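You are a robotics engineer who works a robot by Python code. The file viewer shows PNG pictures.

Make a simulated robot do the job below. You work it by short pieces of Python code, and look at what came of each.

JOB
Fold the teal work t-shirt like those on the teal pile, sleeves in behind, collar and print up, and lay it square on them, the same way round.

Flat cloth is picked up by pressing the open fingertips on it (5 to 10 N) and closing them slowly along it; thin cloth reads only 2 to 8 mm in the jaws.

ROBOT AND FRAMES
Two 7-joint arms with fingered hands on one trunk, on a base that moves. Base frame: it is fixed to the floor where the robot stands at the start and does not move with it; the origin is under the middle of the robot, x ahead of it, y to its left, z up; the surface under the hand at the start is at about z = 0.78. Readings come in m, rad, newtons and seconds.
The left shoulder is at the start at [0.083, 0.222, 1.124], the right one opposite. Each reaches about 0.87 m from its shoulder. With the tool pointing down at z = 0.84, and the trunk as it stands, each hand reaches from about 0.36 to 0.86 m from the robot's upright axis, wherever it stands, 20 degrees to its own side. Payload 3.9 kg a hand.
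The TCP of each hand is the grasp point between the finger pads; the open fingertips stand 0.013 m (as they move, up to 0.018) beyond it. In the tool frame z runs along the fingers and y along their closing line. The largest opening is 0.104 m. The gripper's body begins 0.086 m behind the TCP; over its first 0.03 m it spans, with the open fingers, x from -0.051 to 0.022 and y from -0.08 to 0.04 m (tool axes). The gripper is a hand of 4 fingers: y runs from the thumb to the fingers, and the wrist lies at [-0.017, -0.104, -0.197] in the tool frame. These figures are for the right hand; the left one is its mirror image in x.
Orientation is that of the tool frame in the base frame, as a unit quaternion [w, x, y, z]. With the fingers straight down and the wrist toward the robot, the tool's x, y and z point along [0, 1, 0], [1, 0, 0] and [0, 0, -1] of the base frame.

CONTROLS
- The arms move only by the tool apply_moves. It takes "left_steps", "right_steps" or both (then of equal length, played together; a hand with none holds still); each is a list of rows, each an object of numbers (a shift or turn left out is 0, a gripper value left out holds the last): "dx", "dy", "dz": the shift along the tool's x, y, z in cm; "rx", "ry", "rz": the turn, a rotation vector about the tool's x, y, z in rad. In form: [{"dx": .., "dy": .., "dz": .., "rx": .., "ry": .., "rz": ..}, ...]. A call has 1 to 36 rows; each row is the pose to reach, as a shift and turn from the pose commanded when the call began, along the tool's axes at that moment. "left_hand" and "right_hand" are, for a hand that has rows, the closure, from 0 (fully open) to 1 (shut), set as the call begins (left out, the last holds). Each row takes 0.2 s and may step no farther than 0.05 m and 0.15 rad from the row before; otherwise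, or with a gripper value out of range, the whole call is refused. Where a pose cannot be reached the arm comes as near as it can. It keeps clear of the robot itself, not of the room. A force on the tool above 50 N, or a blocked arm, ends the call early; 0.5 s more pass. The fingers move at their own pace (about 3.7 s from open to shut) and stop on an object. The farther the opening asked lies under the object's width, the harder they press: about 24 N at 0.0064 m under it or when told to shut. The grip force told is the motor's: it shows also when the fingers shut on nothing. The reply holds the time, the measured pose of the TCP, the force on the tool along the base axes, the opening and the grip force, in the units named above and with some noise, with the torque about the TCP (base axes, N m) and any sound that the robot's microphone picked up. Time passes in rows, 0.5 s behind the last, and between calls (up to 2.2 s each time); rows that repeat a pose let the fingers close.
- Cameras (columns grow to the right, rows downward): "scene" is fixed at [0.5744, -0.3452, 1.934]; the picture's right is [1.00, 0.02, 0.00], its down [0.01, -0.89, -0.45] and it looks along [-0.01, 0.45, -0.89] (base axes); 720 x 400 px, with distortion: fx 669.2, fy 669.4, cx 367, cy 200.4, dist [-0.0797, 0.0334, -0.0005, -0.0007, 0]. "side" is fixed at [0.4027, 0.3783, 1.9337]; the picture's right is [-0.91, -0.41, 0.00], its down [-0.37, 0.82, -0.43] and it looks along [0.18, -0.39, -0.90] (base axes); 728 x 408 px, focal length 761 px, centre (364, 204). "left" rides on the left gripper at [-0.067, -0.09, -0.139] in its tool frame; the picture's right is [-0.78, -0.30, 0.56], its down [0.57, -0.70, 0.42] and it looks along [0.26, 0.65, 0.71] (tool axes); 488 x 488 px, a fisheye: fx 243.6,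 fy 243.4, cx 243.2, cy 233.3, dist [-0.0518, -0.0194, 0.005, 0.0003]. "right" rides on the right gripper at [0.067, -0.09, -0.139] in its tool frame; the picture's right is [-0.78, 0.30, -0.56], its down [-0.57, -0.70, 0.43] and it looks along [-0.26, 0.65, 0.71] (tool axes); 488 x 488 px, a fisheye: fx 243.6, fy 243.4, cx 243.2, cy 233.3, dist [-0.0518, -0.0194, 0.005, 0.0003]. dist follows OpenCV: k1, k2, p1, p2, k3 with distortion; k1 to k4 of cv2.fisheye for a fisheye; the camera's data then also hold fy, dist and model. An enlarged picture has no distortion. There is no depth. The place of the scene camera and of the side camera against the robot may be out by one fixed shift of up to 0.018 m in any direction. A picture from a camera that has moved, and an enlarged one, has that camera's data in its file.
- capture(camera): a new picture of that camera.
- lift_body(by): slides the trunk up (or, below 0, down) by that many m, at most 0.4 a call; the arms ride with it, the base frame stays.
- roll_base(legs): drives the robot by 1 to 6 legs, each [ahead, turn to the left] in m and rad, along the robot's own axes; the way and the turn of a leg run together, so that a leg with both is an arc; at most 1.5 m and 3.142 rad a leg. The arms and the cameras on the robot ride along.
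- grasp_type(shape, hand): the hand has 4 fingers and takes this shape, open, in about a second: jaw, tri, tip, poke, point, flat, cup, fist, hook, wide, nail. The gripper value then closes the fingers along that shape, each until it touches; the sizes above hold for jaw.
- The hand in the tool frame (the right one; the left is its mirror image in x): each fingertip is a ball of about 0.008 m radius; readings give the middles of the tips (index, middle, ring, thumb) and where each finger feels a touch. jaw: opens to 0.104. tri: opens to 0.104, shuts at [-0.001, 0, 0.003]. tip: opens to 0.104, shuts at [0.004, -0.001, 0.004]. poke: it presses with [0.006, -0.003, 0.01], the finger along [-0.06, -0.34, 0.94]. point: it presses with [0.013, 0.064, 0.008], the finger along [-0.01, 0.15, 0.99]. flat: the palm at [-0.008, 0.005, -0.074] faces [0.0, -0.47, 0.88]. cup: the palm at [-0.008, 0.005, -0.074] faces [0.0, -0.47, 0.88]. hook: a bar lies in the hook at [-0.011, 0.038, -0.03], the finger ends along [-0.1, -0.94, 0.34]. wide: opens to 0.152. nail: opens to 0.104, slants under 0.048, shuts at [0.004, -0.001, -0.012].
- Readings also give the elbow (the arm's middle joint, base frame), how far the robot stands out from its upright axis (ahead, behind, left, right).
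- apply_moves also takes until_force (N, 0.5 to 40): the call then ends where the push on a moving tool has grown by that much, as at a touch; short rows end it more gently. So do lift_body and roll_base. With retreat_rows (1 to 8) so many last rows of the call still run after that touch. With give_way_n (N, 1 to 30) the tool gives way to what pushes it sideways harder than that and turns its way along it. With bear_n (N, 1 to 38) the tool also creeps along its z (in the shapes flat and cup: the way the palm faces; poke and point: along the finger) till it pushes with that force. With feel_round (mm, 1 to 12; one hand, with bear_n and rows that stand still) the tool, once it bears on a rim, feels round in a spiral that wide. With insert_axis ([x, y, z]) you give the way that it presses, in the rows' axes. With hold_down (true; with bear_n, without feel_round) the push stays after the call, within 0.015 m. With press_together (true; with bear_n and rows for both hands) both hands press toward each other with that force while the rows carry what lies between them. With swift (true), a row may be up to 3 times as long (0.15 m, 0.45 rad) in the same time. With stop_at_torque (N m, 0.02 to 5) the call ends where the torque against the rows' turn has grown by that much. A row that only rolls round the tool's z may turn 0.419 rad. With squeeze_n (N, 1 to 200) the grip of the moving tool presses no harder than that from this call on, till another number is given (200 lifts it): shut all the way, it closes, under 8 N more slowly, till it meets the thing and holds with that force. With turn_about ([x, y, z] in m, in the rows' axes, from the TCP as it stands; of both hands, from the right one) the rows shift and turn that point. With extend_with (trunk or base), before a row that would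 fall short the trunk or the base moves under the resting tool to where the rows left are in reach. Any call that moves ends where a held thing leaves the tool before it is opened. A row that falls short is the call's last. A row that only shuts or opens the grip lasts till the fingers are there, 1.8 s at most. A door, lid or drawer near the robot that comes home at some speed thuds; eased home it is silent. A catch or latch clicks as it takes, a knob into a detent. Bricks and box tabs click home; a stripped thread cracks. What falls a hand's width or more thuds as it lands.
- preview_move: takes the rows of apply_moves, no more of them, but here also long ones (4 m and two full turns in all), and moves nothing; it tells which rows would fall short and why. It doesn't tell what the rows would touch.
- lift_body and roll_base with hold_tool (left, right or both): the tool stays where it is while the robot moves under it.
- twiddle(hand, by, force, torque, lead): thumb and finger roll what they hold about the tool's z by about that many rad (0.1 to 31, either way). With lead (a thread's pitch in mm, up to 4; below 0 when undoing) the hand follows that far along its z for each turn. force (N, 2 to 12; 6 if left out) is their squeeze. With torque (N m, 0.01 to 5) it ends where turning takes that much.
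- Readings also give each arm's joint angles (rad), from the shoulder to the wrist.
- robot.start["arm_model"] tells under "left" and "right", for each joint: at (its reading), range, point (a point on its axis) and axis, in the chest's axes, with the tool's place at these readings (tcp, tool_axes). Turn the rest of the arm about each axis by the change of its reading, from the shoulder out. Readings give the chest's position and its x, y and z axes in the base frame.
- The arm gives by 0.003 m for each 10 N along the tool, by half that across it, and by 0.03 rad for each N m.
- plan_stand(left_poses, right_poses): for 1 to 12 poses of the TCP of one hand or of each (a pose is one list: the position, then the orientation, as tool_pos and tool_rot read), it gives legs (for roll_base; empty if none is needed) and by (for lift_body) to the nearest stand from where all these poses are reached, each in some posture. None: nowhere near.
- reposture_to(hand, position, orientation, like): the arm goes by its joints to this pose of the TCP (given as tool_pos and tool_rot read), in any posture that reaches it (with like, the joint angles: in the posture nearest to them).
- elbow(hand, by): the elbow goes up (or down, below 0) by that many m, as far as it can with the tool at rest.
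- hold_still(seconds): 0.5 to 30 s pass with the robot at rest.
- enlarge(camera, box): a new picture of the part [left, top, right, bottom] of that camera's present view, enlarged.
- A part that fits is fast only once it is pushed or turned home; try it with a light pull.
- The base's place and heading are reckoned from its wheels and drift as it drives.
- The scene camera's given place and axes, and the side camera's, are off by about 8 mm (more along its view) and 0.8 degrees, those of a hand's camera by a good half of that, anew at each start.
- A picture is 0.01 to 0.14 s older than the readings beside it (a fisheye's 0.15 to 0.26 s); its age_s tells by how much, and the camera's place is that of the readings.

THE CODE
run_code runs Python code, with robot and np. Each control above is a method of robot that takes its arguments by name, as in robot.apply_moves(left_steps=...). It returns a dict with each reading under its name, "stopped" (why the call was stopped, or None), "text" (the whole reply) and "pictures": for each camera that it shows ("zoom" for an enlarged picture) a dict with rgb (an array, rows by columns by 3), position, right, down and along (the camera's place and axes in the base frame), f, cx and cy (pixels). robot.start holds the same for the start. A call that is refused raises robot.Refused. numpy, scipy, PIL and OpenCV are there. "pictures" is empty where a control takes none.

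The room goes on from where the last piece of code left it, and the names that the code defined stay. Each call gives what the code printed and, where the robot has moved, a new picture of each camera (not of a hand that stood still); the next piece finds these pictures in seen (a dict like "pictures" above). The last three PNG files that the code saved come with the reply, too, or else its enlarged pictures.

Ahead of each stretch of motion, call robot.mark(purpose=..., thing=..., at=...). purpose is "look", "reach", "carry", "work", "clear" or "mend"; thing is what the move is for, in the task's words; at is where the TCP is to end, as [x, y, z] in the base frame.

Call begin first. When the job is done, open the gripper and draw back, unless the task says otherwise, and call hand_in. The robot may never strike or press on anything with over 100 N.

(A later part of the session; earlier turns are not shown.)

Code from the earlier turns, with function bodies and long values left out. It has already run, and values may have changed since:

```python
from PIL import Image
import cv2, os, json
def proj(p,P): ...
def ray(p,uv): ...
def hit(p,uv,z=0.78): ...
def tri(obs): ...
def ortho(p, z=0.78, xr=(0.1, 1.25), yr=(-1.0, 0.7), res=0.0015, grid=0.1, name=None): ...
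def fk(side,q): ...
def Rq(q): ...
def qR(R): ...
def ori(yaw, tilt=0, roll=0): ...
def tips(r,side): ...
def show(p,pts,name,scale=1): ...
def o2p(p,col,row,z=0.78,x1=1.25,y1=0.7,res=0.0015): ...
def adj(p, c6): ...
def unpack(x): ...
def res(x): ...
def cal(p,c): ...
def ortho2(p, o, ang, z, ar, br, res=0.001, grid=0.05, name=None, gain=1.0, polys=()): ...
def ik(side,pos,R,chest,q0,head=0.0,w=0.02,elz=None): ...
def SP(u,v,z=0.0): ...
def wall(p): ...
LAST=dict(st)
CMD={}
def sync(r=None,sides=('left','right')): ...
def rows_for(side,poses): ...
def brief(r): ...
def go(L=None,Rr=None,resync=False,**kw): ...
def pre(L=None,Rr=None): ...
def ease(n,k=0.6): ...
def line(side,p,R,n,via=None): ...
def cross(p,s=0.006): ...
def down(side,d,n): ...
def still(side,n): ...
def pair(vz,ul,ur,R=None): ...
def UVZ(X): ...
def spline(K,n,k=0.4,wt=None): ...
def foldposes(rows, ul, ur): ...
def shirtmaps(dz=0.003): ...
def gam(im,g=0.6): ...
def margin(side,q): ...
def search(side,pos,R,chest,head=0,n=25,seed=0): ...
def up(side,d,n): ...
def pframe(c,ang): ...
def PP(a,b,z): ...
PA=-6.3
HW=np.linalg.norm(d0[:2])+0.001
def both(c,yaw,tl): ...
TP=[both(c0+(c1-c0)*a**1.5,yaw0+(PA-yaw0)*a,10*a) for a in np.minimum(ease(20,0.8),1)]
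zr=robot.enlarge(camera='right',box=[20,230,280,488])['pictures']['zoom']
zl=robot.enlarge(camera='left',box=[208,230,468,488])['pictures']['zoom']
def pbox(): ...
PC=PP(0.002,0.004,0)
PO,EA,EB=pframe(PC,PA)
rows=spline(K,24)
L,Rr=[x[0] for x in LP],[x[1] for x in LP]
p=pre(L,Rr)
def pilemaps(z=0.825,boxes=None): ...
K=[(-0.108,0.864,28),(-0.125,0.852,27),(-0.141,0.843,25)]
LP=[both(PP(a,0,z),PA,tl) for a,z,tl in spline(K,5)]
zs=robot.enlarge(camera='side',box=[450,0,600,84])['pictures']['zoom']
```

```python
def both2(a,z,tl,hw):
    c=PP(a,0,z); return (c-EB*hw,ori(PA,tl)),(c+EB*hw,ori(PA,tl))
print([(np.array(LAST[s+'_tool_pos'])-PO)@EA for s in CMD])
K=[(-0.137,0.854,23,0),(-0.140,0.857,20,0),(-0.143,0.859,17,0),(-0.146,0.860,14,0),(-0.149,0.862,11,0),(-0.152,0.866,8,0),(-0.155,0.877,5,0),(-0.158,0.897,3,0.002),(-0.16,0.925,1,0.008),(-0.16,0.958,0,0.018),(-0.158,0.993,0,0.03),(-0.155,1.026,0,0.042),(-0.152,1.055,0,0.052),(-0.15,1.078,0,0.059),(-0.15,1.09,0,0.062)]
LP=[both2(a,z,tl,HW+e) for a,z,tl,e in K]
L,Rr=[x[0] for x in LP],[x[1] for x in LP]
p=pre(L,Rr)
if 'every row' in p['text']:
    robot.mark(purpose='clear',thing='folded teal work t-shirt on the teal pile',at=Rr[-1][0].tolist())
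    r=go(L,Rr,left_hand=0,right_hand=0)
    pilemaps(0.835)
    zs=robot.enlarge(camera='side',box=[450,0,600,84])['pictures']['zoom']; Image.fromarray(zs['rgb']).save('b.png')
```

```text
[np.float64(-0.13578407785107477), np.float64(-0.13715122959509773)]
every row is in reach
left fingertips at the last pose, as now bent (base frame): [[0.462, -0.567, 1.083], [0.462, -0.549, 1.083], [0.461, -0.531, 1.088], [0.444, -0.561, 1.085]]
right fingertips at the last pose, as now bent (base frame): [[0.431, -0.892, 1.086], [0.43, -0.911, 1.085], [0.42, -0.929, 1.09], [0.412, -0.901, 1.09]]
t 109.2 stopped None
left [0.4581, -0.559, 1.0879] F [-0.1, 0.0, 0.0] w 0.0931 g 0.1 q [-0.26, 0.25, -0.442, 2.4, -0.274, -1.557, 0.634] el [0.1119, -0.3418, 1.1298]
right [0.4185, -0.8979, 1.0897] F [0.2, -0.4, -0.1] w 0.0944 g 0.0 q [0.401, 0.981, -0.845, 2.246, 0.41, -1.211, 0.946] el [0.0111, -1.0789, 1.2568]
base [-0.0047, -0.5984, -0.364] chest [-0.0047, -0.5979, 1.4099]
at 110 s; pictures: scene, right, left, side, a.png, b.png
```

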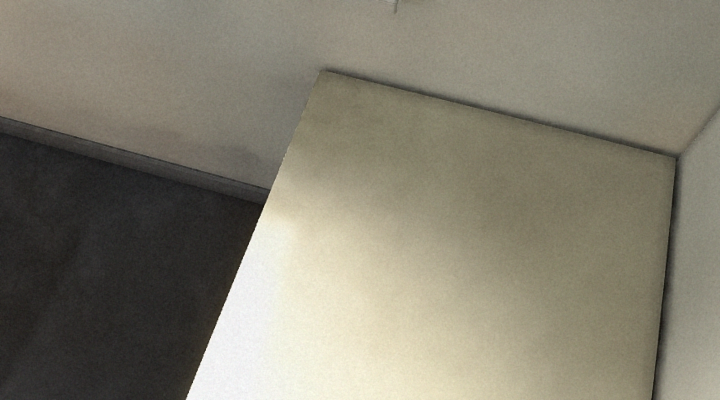

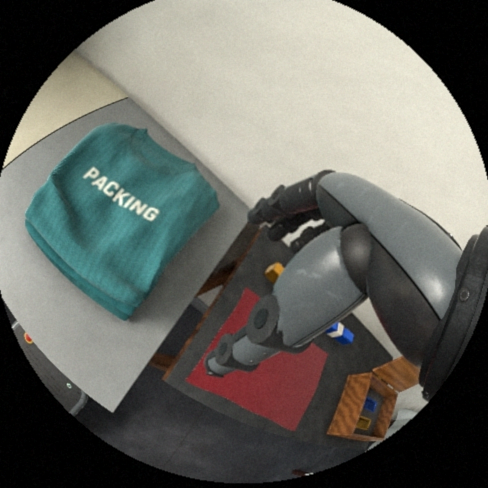

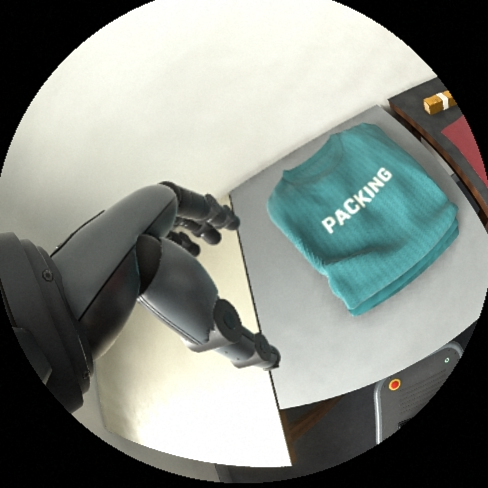

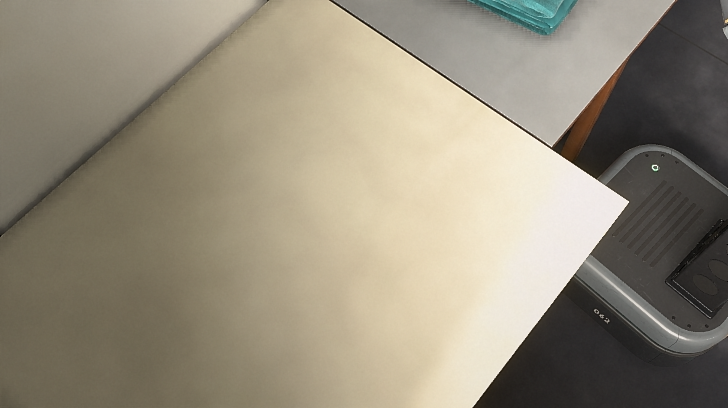

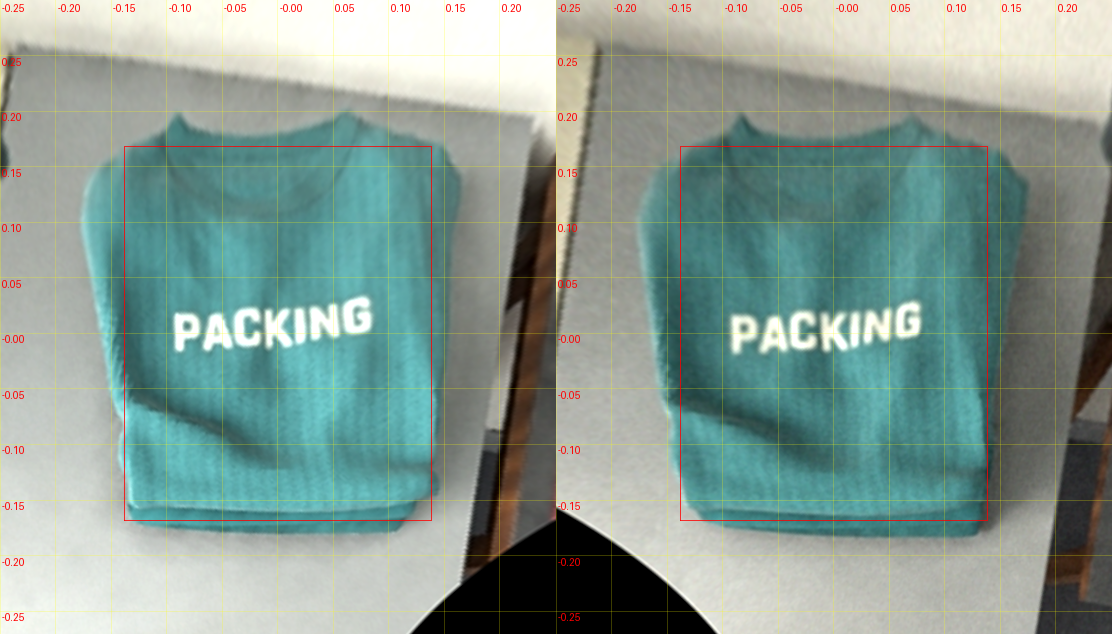

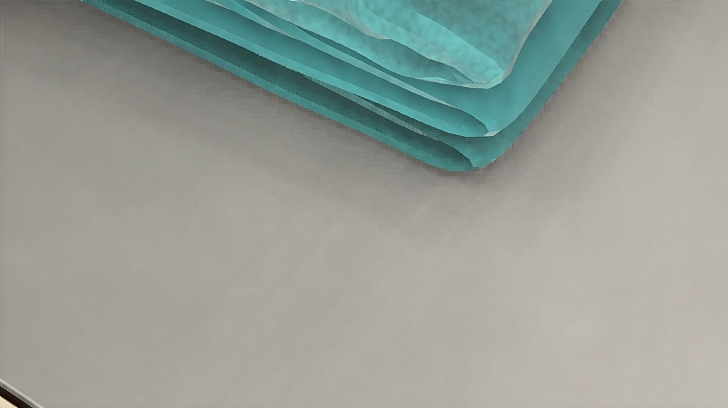

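```python
ZR=robot.enlarge(camera='right',box=[15,110,235,330])['pictures']['zoom']
ZL=robot.enlarge(camera='left',box=[255,110,470,325])['pictures']['zoom']
ZRa=robot.enlarge(camera='right',box=[110,150,230,290])['pictures']['zoom']
ZLa=robot.enlarge(camera='left',box=[258,160,380,320])['pictures']['zoom']
Image.fromarray(np.hstack([ZL['rgb'],gam(ZR['rgb'],0.8)])).resize((1600,800),Image.LANCZOS).save('a.png')
Image.fromarray(np.hstack([ZLa['rgb'],gam(ZRa['rgb'],0.8)])).resize((1600,800),Image.LANCZOS).save('b.png')
a=ortho2(cal(ZL,'left'),PC,PA,0.835,(-0.24,0.26),(-0.23,0.23),res=0.0006,polys=[pbox()],gain=1.0)
b=ortho2(cal(ZR,'right'),PC,PA,0.835,(-0.24,0.26),(-0.23,0.23),res=0.0006,polys=[pbox()],gain=1.3)
Image.fromarray(np.hstack([np.array(a),np.array(b)])).save('c.png')
for z_ in (ZL,ZR): print(np.round([(z_['position']-PO)@EA,(z_['position']-PO)@EB,z_['position'][2]],3))
```

```text
[-0.237 -0.104  1.228]
[-0.241  0.102  1.228]
at 113 s; pictures: a.png, b.png, c.png
```

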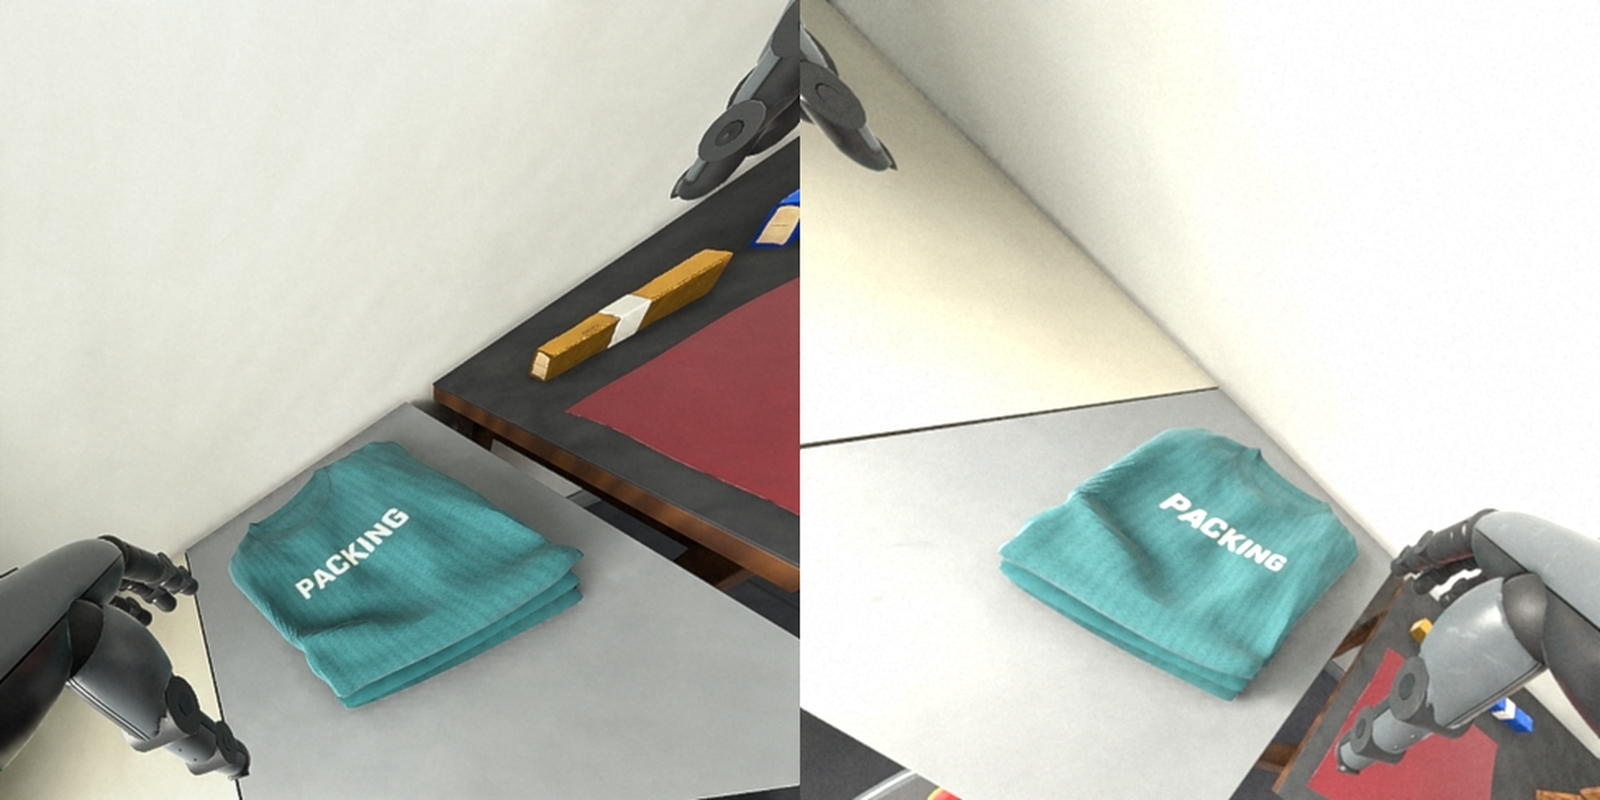

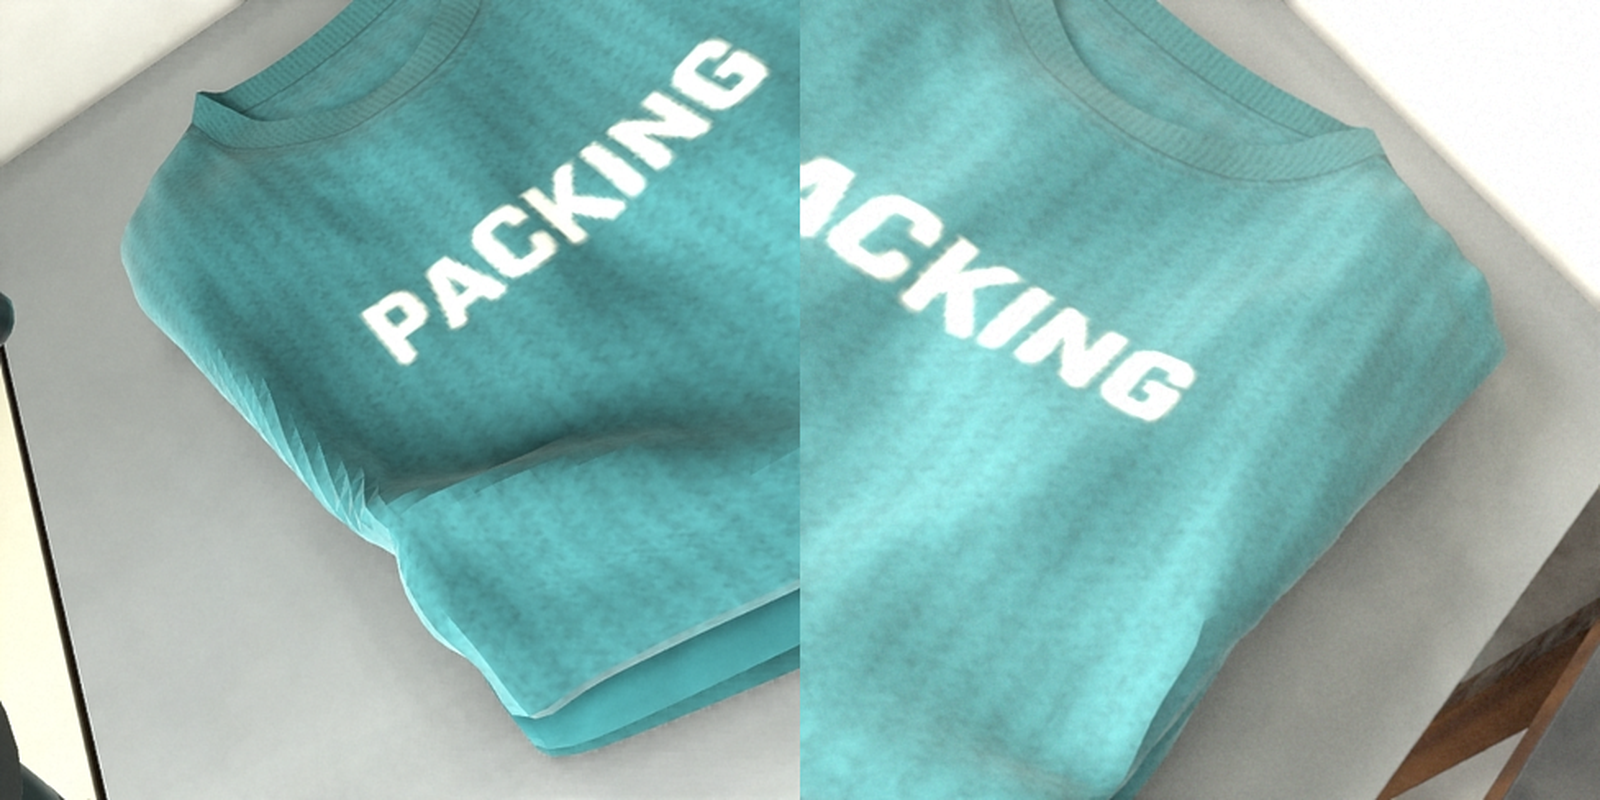

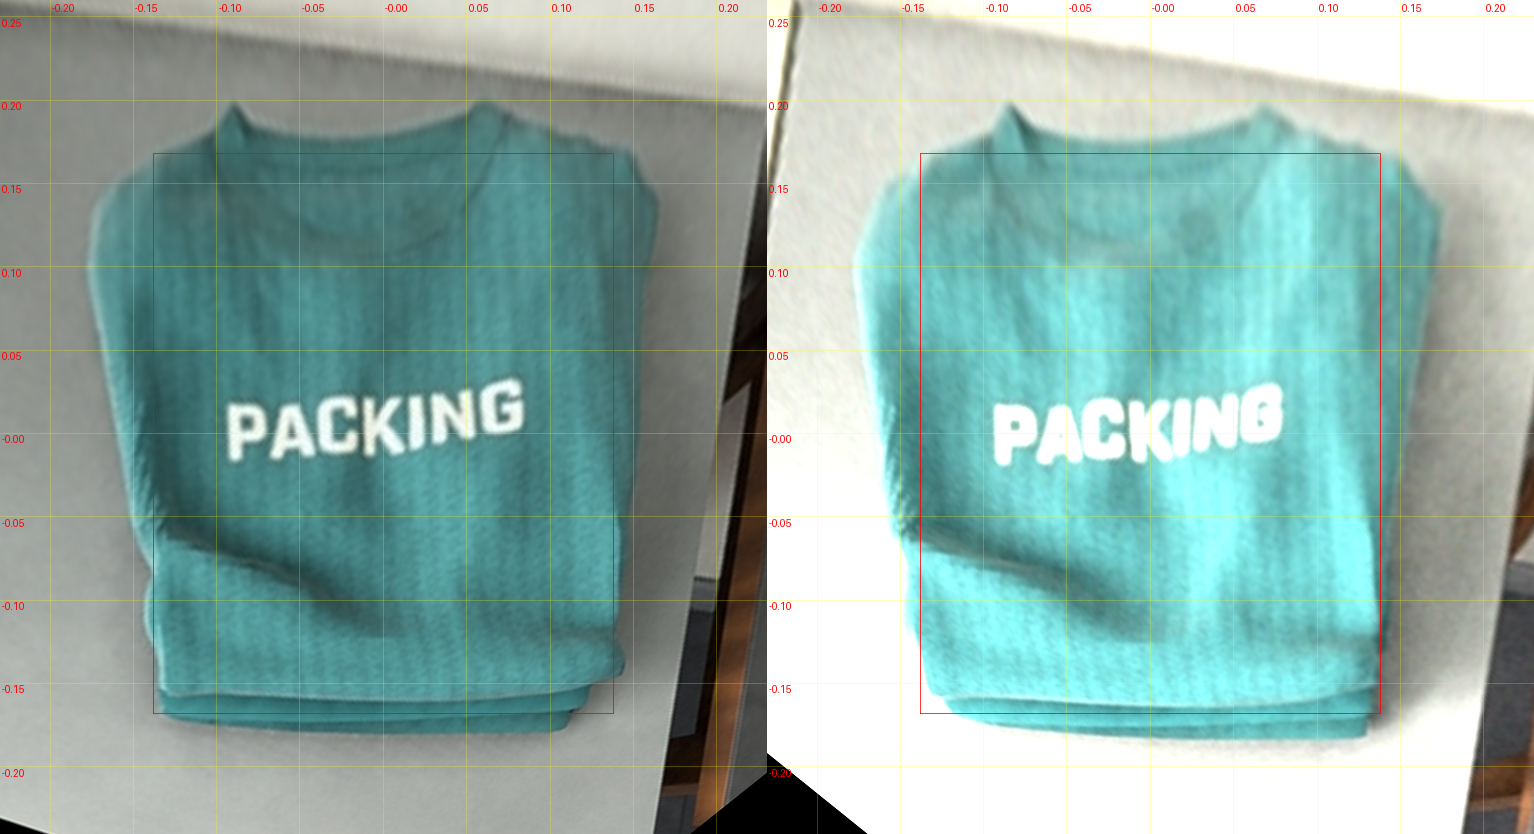

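```python
def mosaic_src(cam,boxes):
    return [cal(robot.enlarge(camera=cam,box=b)['pictures']['zoom'],cam) for b in boxes]
def boxes_for(cam,n=3):
    p=cal(robot.capture(camera=cam)['pictures'][cam],cam); out=[]
    As=np.linspace(-0.19,0.22,n+1); Bs=np.linspace(-0.2,0.2,n+1)
    for i in range(n):
        for j in range(n):
            uv=proj(p,[PP(a,b,z) for a in As[i:i+2] for b in Bs[j:j+2] for z in (0.8,0.86)])
            lo=np.clip(uv.min(0)-2,0,487); hi=np.clip(uv.max(0)+2,0,487); out.append([int(lo[0]),int(lo[1]),int(hi[0]),int(hi[1])])
    return out
ML=mosaic_src('left',boxes_for('left')); MR=mosaic_src('right',boxes_for('right'))
RES=0.0006; aa=np.arange(0.23,-0.2,-RES); bb=np.arange(-0.21,0.21,RES); Aa,Bb=np.meshgrid(aa,bb,indexing='ij')
def warp(M,z,da=0):
    X=PO+(Aa+da)[...,None]*EA+Bb[...,None]*EB+[0,0,z]; out=np.zeros(Aa.shape,np.float32); best=np.zeros(Aa.shape)
    for p in M:
        uv=proj(p,X).astype(np.float32); g=p['rgb'][...,1].astype(np.float32)
        g=cv2.GaussianBlur(g,(0,0),0.8); g=np.log(g+5); g=g-cv2.GaussianBlur(g,(0,0),8)
        im=cv2.remap(g,uv[...,0],uv[...,1],cv2.INTER_LINEAR)
        m=np.minimum(uv,487-uv).min(-1); w=np.where(m>2,p['f']+np.minimum(m,30)*20,0)
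        s=w>best; out[s]=im[s]; best[s]=w[s]
    return out
def ncc(a,b,s=9):
    G=lambda x:cv2.GaussianBlur(x,(0,0),s)
    a=np.clip(a,-.06,.06);b=np.clip(b,-.06,.06)
    return (G(a*b)-G(a)*G(b))/np.sqrt(np.maximum((G(a*a)-G(a)**2)*(G(b*b)-G(b)**2),1e-12))
zs_=np.arange(0.80,0.875,0.002)
WL=[warp(ML,z) for z in zs_]; WR=[warp(MR,z) for z in zs_]
best=None
for sh in range(-8,9,1):
    C=np.array([ncc(a,np.roll(b,sh,0)) for a,b in zip(WL,WR)])
    sc=C.max(0)[100:600,150:550].mean(); 
    if best is None or sc>best[0]: best=(sc,sh,C)
print(best[:2]); C=best[2]; H=zs_[C.argmax(0)]; conf=C.max(0)
col=cv2.applyColorMap(np.uint8(np.clip((H-0.80)/0.07,0,1)*255),cv2.COLORMAP_JET)[...,::-1].copy(); col[conf<0.3]=0
Image.fromarray(np.hstack([col,np.repeat(np.uint8(np.clip(WL[18]*1200+128,0,255))[...,None],3,2)])).save('a.png')
for a in np.arange(0.18,-0.17,-0.03):
    i=int((0.23-a)/RES); print(f'{a:5.2f}',' '.join((f'{(H[i,int((b+0.21)/RES)]-0.8)*1000:3.0f}' if conf[i,int((b+0.21)/RES)]>0.3 else '  .') for b in np.arange(-0.17,0.171,0.02)))
Image.fromarray(ML[6]['rgb']).save('b.png');Image.fromarray(MR[8]['rgb']).save('c.png')
```

```text
(np.float32(0.6267933), -4)
 0.18  12   .  36  36  20  16  70  22  22  22  22  22  24  28  30  30  74  70
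 0.15  32  40  38  30  28  18  18   8  42  22  24  24  28  34  36  34  30  66
 0.12   2  58  44  18  14  34   8  10  44  30  30  28  30  36  40  38  32  16
 0.09  34  48  18  42  10  34  36  38  36  32  28  28  32  40  40  40  54  14
 0.06  38  50  16  40  62  34  32  34  36  30  28  30  36  40  44  44   .  20
 0.03  40  50   .   0   2  30  30  36  34  32  32  34  36  42  46   .  42  26
 0.00  42  52  42  34  34  32  32  36  34  34  38  40  42  44  48  46  22   .
-0.03   .  52   .  34  34  36  38  36  30  30  36  44  46  44  16  20  30   .
-0.06   .  48   .  14  34  34  34  32  28  28  32  40  14  40  10  50  30   .
-0.09   .  18  50  56  54  44  36  30  28  28  32  38  12  36  12  46  26   .
-0.12   .  18  48  44  44  46  46  46  42  40  16  42  18  60  62   0  30   .
-0.15   .   .  42  42   0  12  14  38  38  40  40  44   0   0  24  30   .   0
at 117 s; pictures: a.png, b.png, c.png
```

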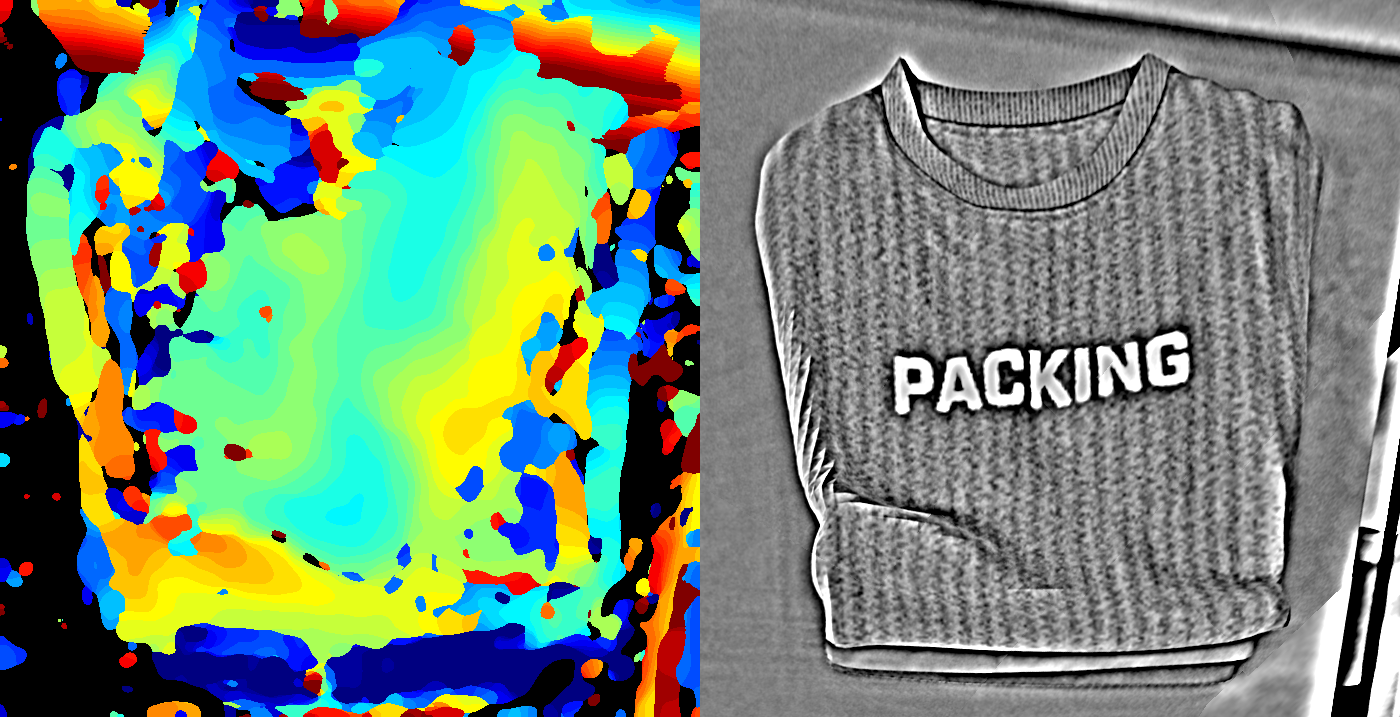

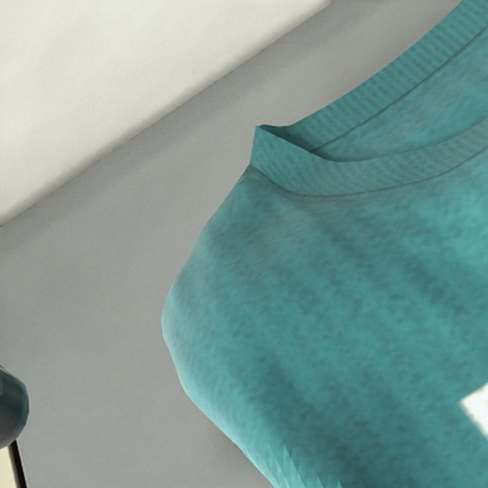

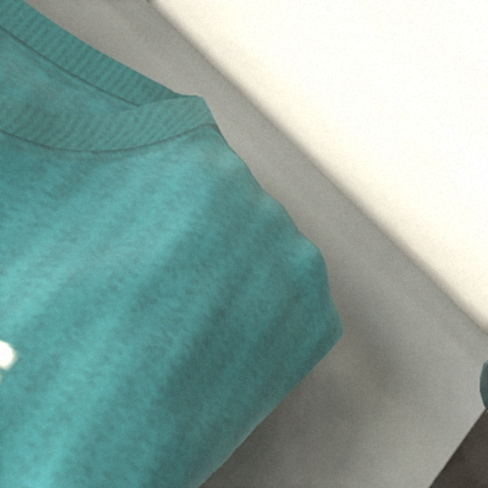

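```python
def sidep(side,a,b,z,roll,tilt=0,yaw=0):
    s=-1 if side=='left' else 1
    return PP(a,s*b,z),ori(PA+s*yaw,tilt,s*roll)
eL=sidep('left',0.08,0.212,0.83,22); eR=sidep('right',0.08,0.212,0.822,22)
L=line('left',*eL,14,via=PP(0.08,-0.225,1.02)); Rr=line('right',*eR,14,via=PP(0.08,0.225,1.02))
pushL=[sidep('left',0.08,b,z,22) for b,z in [(0.19,0.83),(0.16,0.832),(0.138,0.838)]]
pushR=[sidep('right',0.08,b,z,22) for b,z in [(0.19,0.822),(0.16,0.828),(0.138,0.838)]]
p=pre(L+pushL,Rr+pushR)
for side,e in (('left',eL),('right',eR)):
    q,e1,e2,pts=ik(side,e[0],e[1],np.array(LAST['chest position']),np.array(LAST[side+'_joint angles']),np.degrees(-0.364)); print(side,np.round(q,2),e1,np.round(pts[3:],2))
```

```text
right hand would fall short: row 10, 11, 12, 13, 14, 15, 16, 17 (row 10: the arm is stretched; short by 0.004 m and 0.0 rad; the last pose is in reach with the trunk moved by -0.2 m; with extend_with the robot looks for a place from which the rows are in reach)
left fingertips at the last pose, as now bent (base frame): [[0.738, -0.636, 0.835], [0.741, -0.615, 0.826], [0.744, -0.592, 0.82], [0.621, -0.611, 0.834]]
right fingertips at the last pose, as now bent (base frame): [[0.711, -0.886, 0.841], [0.709, -0.906, 0.83], [0.706, -0.93, 0.825], [0.591, -0.884, 0.837]]
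left [ 0.32  0.31 -0.18  0.96  0.61 -0.52  0.28] 9.356561293896539e-05 [[ 0.28 -0.39  1.16]
 [ 0.37 -0.41  1.09]
 [ 0.59 -0.44  1.01]
 [ 0.63 -0.46  0.97]]
right [ 0.89  0.19 -1.02  0.37  1.58 -0.3  -0.19] 0.04658065370162804 [[ 0.21 -0.91  1.24]
 [ 0.3  -0.94  1.17]
 [ 0.48 -1.    1.03]
 [ 0.52 -1.    0.99]]
at 119 s; pictures: scene, side
```

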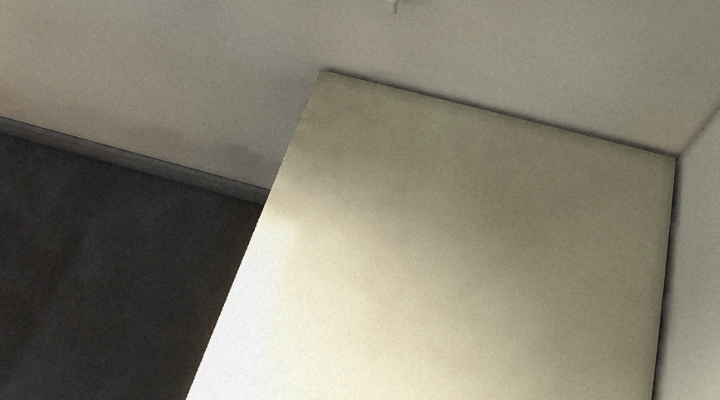

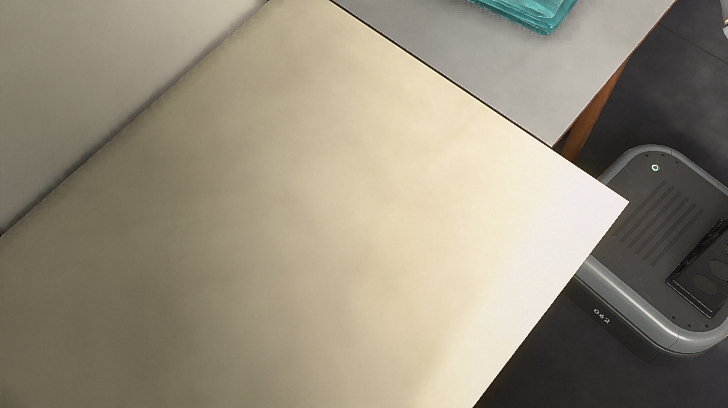

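```python
robot.mark(purpose='mend',thing='folded teal work t-shirt, tuck in the loose shoulders',at=pushR[-1][0].tolist())
r=robot.lift_body(by=-0.16); LAST.update(r); sync(r); brief(r)
eL=sidep('left',0.08,0.215,0.835,22); eR=sidep('right',0.08,0.215,0.828,22)
L=line('left',*eL,12,via=PP(0.07,-0.23,0.94)); Rr=line('right',*eR,12,via=PP(0.07,0.23,0.94))
p=pre(L+pushL,Rr+pushR)
if 'every row' in p['text']:
    r=go(L,Rr,left_hand=0.33,right_hand=0.33)
    def ABZ(X): X=np.atleast_2d(X); return np.round(np.c_[(X-PO)@EA,(X-PO)@EB,X[:,2]],3)
    print(ABZ(tips(LAST,'left')),ABZ(tips(LAST,'right')))
    def sideviews():
        a=robot.enlarge(camera='left',box=[190,160,410,400])['pictures']['zoom']; b=robot.enlarge(camera='right',box=[78,160,298,400])['pictures']['zoom']
        Image.fromarray(np.hstack([gam(a['rgb'],0.85),gam(b['rgb'],0.8)])).resize((1600,800),Image.LANCZOS).save('b.png'); return a,b
    SV=sideviews()
```

```text
t 121.8 stopped None
left [0.4575, -0.5595, 0.9283] F [-0.1, 0.0, 0.0] w 0.0931 g 0.0 q [-0.258, 0.25, -0.447, 2.398, -0.281, -1.56, 0.644] el [0.1133, -0.342, 0.9701]
right [0.4185, -0.8977, 0.9309] F [-0.2, -0.1, -0.1] w 0.0944 g 0.0 q [0.405, 0.984, -0.848, 2.246, 0.412, -1.21, 0.949] el [0.0121, -1.079, 1.0989]
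base [-0.0047, -0.5984, -0.364] chest [-0.0048, -0.5976, 1.2504]
every row is in reach
left fingertips at the last pose, as now bent (base frame): [[0.738, -0.637, 0.839], [0.741, -0.616, 0.83], [0.744, -0.593, 0.824], [0.621, -0.611, 0.837]]
right fingertips at the last pose, as now bent (base frame): [[0.71, -0.886, 0.838], [0.709, -0.906, 0.828], [0.705, -0.93, 0.823], [0.59, -0.884, 0.835]]
t 124.9 stopped None
left [0.69, -0.5416, 0.8349] F [-0.2, 0.2, 0.3] w 0.072 g 0.0 q [0.201, 0.265, 0.054, 1.557, 0.419, -1.038, 0.358] el [0.253, -0.3789, 0.983]
right [0.6414, -0.9678, 0.8257] F [-0.8, -0.1, 0.4] w 0.0707 g 0.1 q [0.904, 0.398, -0.771, 0.784, 1.253, -0.709, 0.08] el [0.2001, -0.974, 1.1049]
base [-0.0047, -0.5984, -0.364] chest [-0.0047, -0.5979, 1.2504]
[[ 0.122 -0.202  0.836]
 [ 0.124 -0.222  0.827]
 [ 0.123 -0.245  0.822]
 [ 0.038 -0.214  0.832]] [[0.122 0.201 0.825]
 [0.122 0.222 0.817]
 [0.123 0.245 0.813]
 [0.036 0.214 0.823]]
at 125 s; pictures: scene, right, left, side, b.png
```

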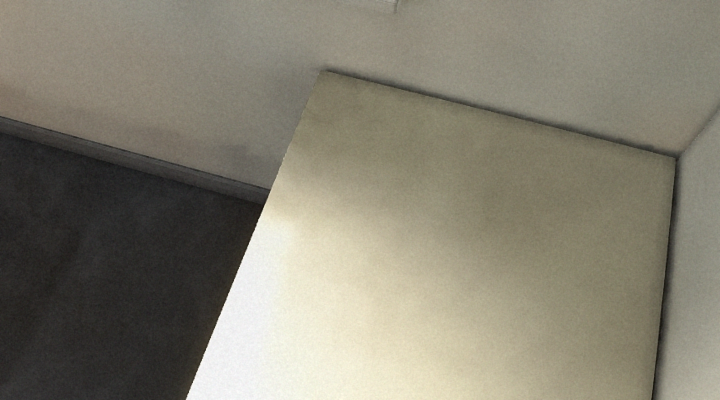

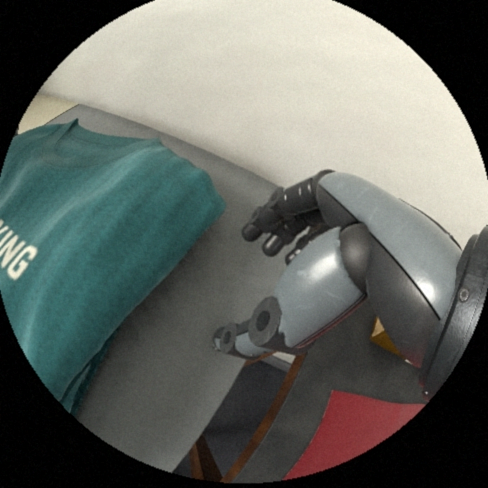

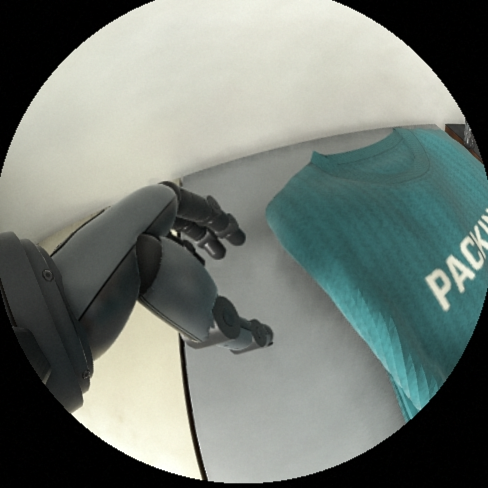

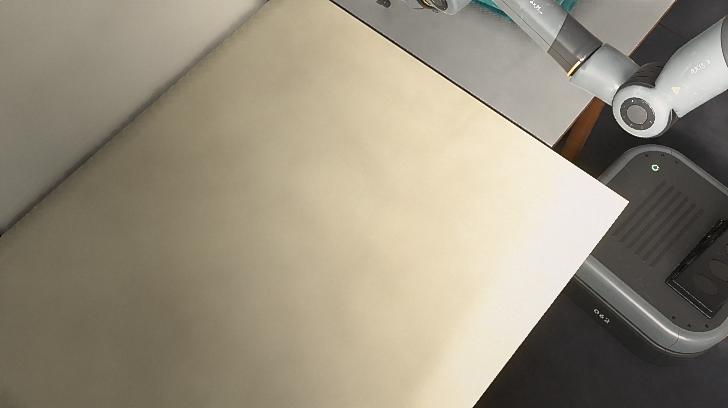

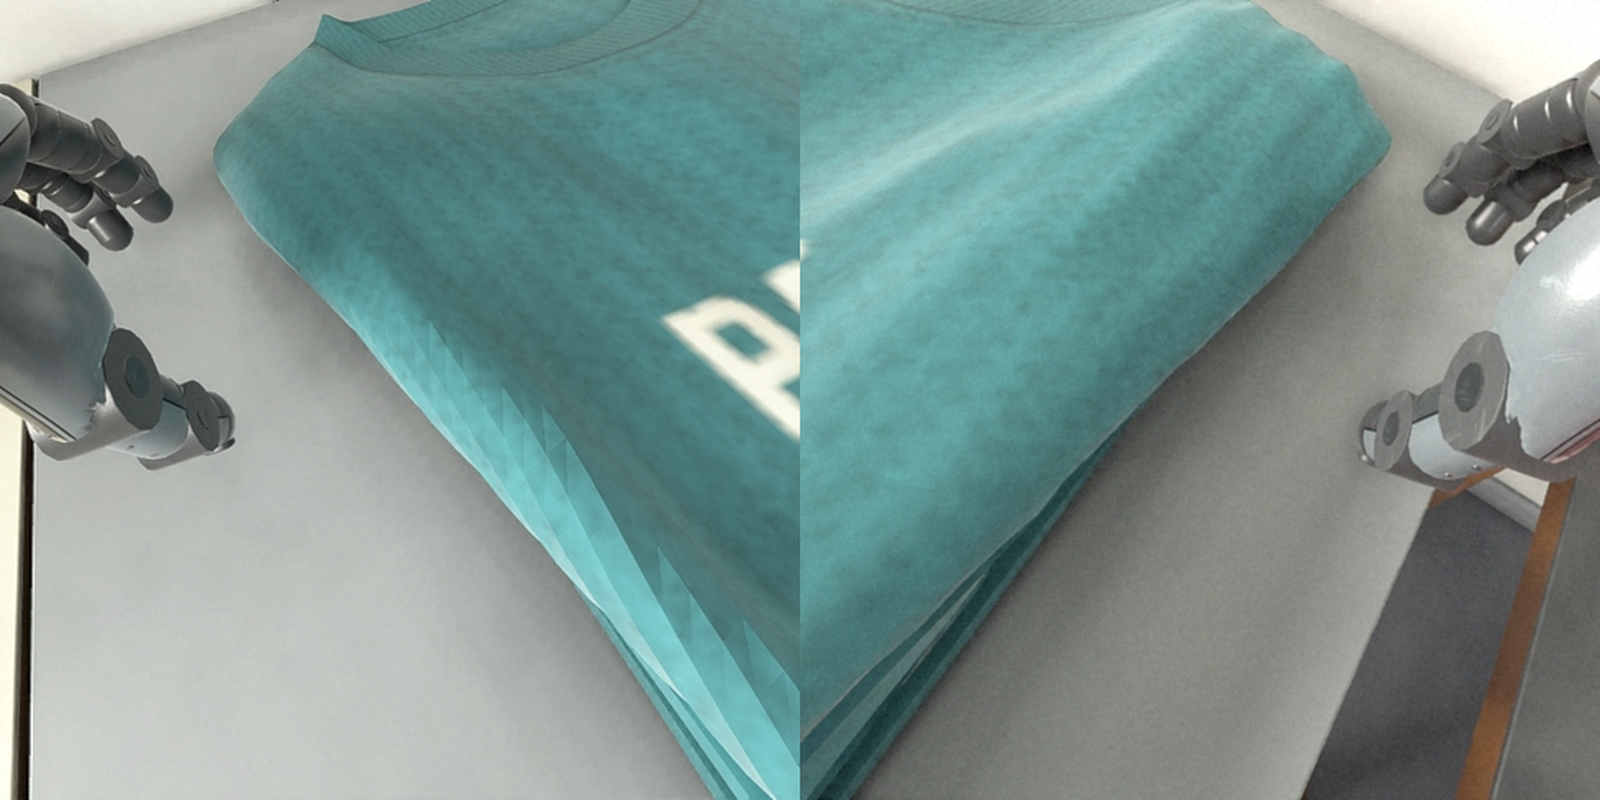

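```python
k=0.61
X,e=tri([(cal(SV[1],'right'),(590*k,143*k)),(cal(ZRa,'right'),(705*k,350*k))]); print('right corner',ABZ(X),e)
X,e=tri([(cal(SV[0],'left'),(322*k,15*k)),(cal(ZLa,'left'),(198*k,92*k))]); print('left collar tip',ABZ(X),e)
# silhouettes of both edges from the two viewpoints, on several levels
def edge(p,side,z,As):
    out=[]
    for a in As:
        bs=np.arange(0.23,0.08,-0.001); s=-1 if side=='left' else 1
        uv=proj(p,[PP(a,s*b,z) for b in bs]).astype(np.float32)
        c=cv2.remap(p['rgb'],uv[None,:,0],uv[None,:,1],cv2.INTER_LINEAR)[0].astype(float)
        m=(c[:,1]-c[:,0])/(c[:,1]+1)>0.2
        out.append(round(float(bs[np.argmax(m)]),3) if m.any() else None)
    return out
As=[0.14,0.12,0.08,0.04,0.0,-0.04]
for z in (0.80,0.81,0.82,0.83,0.84):
    print(z,'R near',edge(cal(SV[1],'right'),'right',z,As),'R high',edge(cal(ZR,'right'),'right',z,As))
for z in (0.81,0.82,0.83,0.84,0.85):
    print(z,'L near',edge(cal(SV[0],'left'),'left',z,As),'L high',edge(cal(ZL,'left'),'left',z,As))
print(ABZ(SV[0]['position']),ABZ(SV[1]['position']))
```

```text
right corner [[0.14  0.177 0.824]] [0.0043014501846254174, 0.004301450184625292]
left collar tip [[ 0.196 -0.089  0.834]] [0.0004051249840741943, 0.00040512498407423056]
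0.8 R near [0.172, 0.167, 0.16, 0.151, 0.144, 0.143] R high [0.177, 0.173, 0.165, 0.158, 0.153, 0.146]
0.81 R near [0.175, 0.171, 0.164, 0.154, 0.148, 0.146] R high [0.177, 0.173, 0.165, 0.158, 0.153, 0.146]
0.82 R near [0.176, 0.175, 0.167, 0.158, 0.151, 0.15] R high [0.176, 0.173, 0.165, 0.158, 0.153, 0.146]
0.83 R near [0.166, 0.179, 0.171, 0.162, 0.155, 0.153] R high [0.173, 0.173, 0.165, 0.158, 0.152, 0.145]
0.84 R near [0.159, 0.18, 0.174, 0.166, 0.159, 0.157] R high [0.161, 0.172, 0.166, 0.158, 0.152, 0.145]
0.81 L near [0.202, 0.17, 0.162, 0.154, 0.146, 0.142] L high [0.177, 0.18, 0.174, 0.167, 0.16, 0.154]
0.82 L near [0.172, 0.172, 0.166, 0.157, 0.15, 0.146] L high [0.173, 0.177, 0.174, 0.167, 0.16, 0.154]
0.83 L near [0.171, 0.175, 0.169, 0.16, 0.153, 0.149] L high [0.169, 0.173, 0.173, 0.166, 0.16, 0.154]
0.84 L near [0.164, 0.176, 0.173, 0.225, 0.156, 0.152] L high [0.161, 0.17, 0.173, 0.166, 0.159, 0.153]
0.85 L near [0.15, 0.176, 0.177, 0.223, 0.159, 0.156] L high [0.146, 0.166, 0.173, 0.166, 0.158, 0.152]
[[-0.01  -0.205  0.989]] [[-0.01   0.205  0.981]]
at 125 s; pictures: none, as the robot has not moved
```

```python
KL=spline([(0.215,0.835),(0.19,0.827),(0.16,0.830),(0.136,0.838)],9); KR=spline([(0.215,0.828),(0.19,0.820),(0.16,0.827),(0.136,0.839)],9)
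L=[sidep('left',0.08,b,z,22) for b,z in KL]; Rr=[sidep('right',0.08,b,z,22) for b,z in KR]
r=go(L,Rr,until_force=3)
print(ABZ(tips(LAST,'left')),ABZ(tips(LAST,'right')))
SV=sideviews()
```

```text
t 128.3 stopped stopped in row 8 (right hand): the force on the tool changed by as much as was asked; the commanded pose now lies on the row's line, as far along as the tool got
left [0.6837, -0.601, 0.8324] F [0.8, 0.7, 2.6] w 0.0528 g 5.6 q [0.236, 0.222, -0.063, 1.527, 0.307, -0.998, 0.492] el [0.256, -0.3979, 0.9829]
right [0.648, -0.9073, 0.8266] F [-0.5, -0.9, 1.3] w 0.0705 g 0.0 q [0.876, 0.377, -0.864, 0.922, 1.094, -0.67, 0.333] el [0.1961, -0.967, 1.094]
base [-0.0047, -0.5984, -0.364] chest [-0.0046, -0.5978, 1.2505]
[[ 0.118 -0.143  0.833]
 [ 0.116 -0.163  0.825]
 [ 0.113 -0.184  0.821]
 [ 0.049 -0.152  0.829]] [[0.121 0.143 0.827]
 [0.122 0.161 0.818]
 [0.123 0.185 0.814]
 [0.036 0.153 0.824]]
at 129 s; pictures: scene, right, left, side, b.png
```

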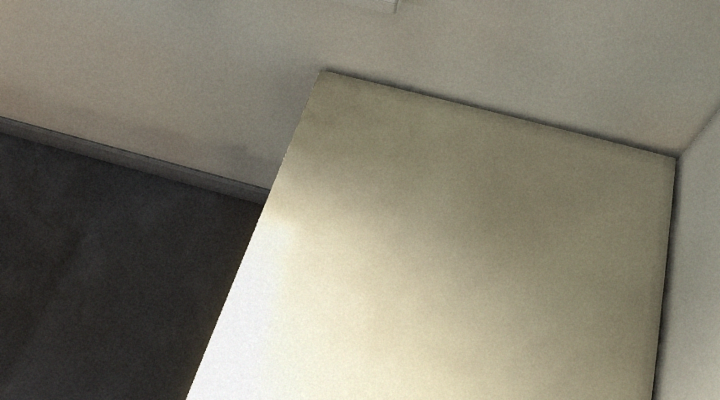

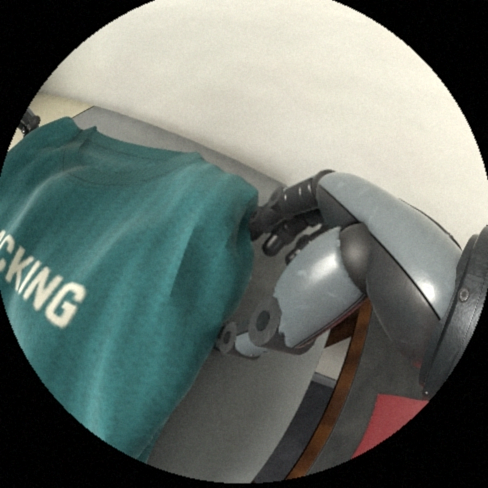

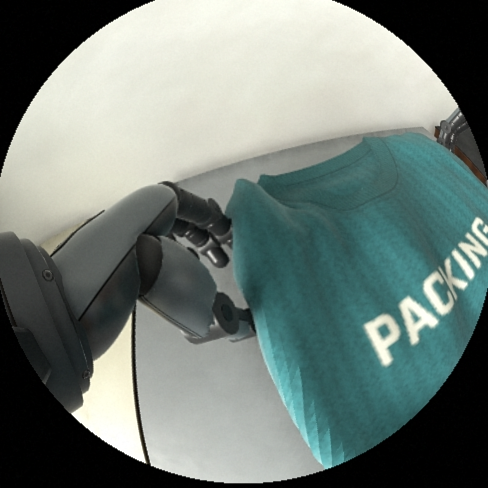

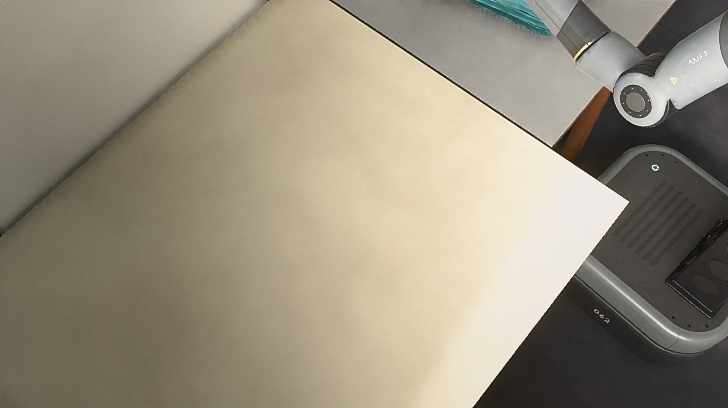

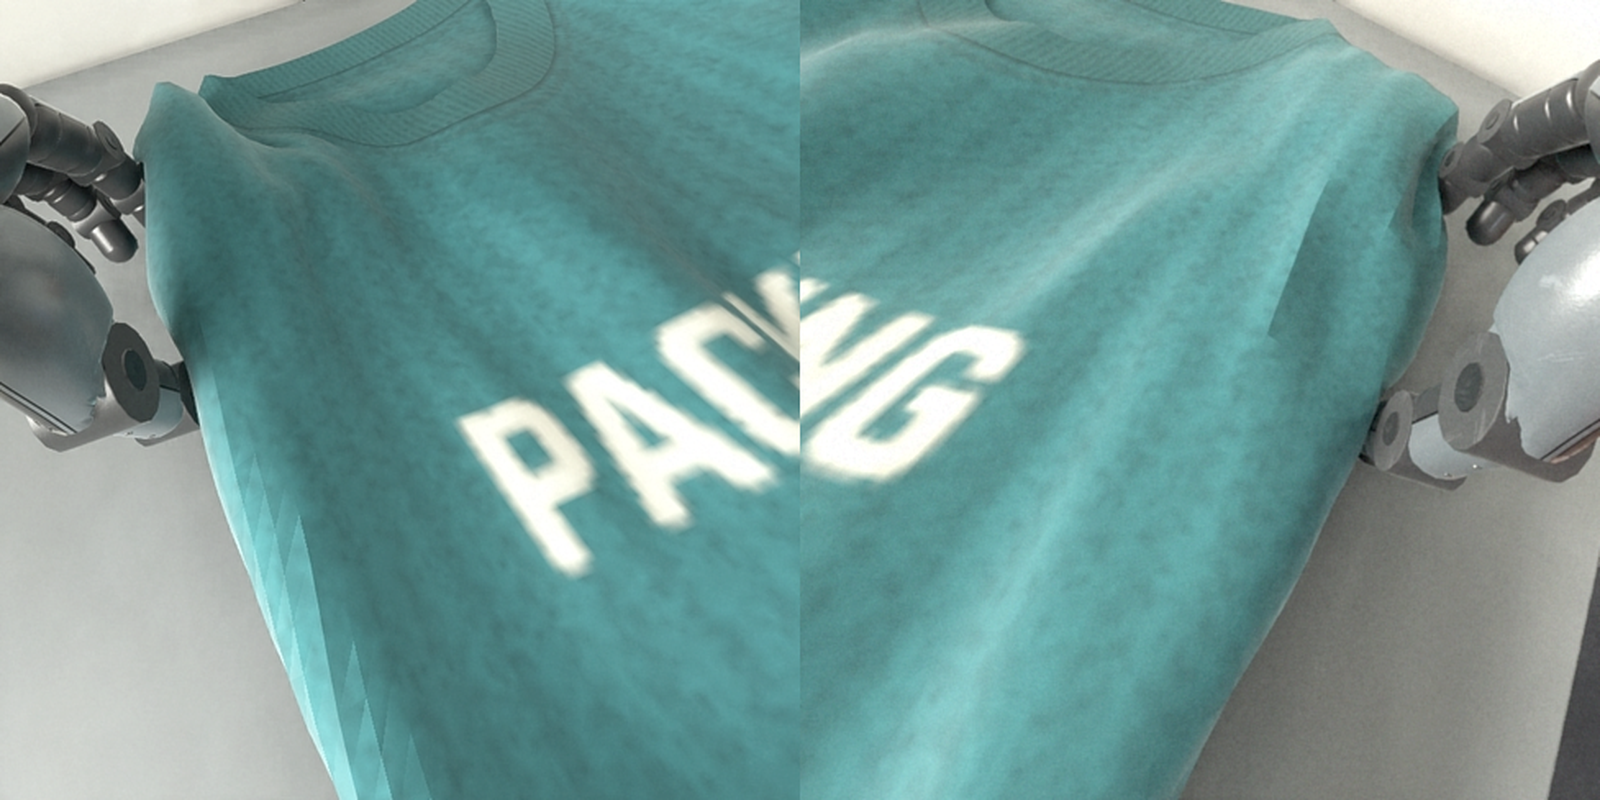

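```python
print(ABZ(np.array(LAST['left_tool_pos'])),ABZ(np.array(LAST['right_tool_pos'])))
L=[sidep('left',0.08,b,z,22) for b,z in [(0.155,0.839),(0.151,0.844),(0.143,0.845),(0.134,0.845)]]
Rr=[sidep('right',0.08,b,z,22) for b,z in [(0.155,0.835),(0.151,0.842),(0.142,0.844),(0.132,0.844)]]
r=go(L,Rr,until_force=3)
print(ABZ(tips(LAST,'left')),ABZ(tips(LAST,'right')))
SV=sideviews()
```

```text
[[ 0.081 -0.154  0.832]] [[0.079 0.154 0.827]]
t 130.9 stopped None
left [0.6791, -0.6219, 0.8433] F [-0.2, 0.1, 0.2] w 0.0351 g 0.3 q [0.255, 0.223, -0.117, 1.546, 0.264, -1.031, 0.578] el [0.2601, -0.4018, 0.9838]
right [0.6515, -0.886, 0.8441] F [-1.1, -0.4, 1.0] w 0.0697 g 0.2 q [0.862, 0.384, -0.869, 1.016, 0.99, -0.695, 0.466] el [0.1932, -0.9679, 1.0919]
base [-0.0047, -0.5984, -0.364] chest [-0.0045, -0.5978, 1.2506]
[[ 0.105 -0.123  0.843]
 [ 0.104 -0.142  0.835]
 [ 0.099 -0.162  0.832]
 [ 0.051 -0.133  0.84 ]] [[0.123 0.121 0.845]
 [0.123 0.14  0.836]
 [0.124 0.163 0.831]
 [0.037 0.131 0.841]]
at 131 s; pictures: scene, right, left, side, b.png
```

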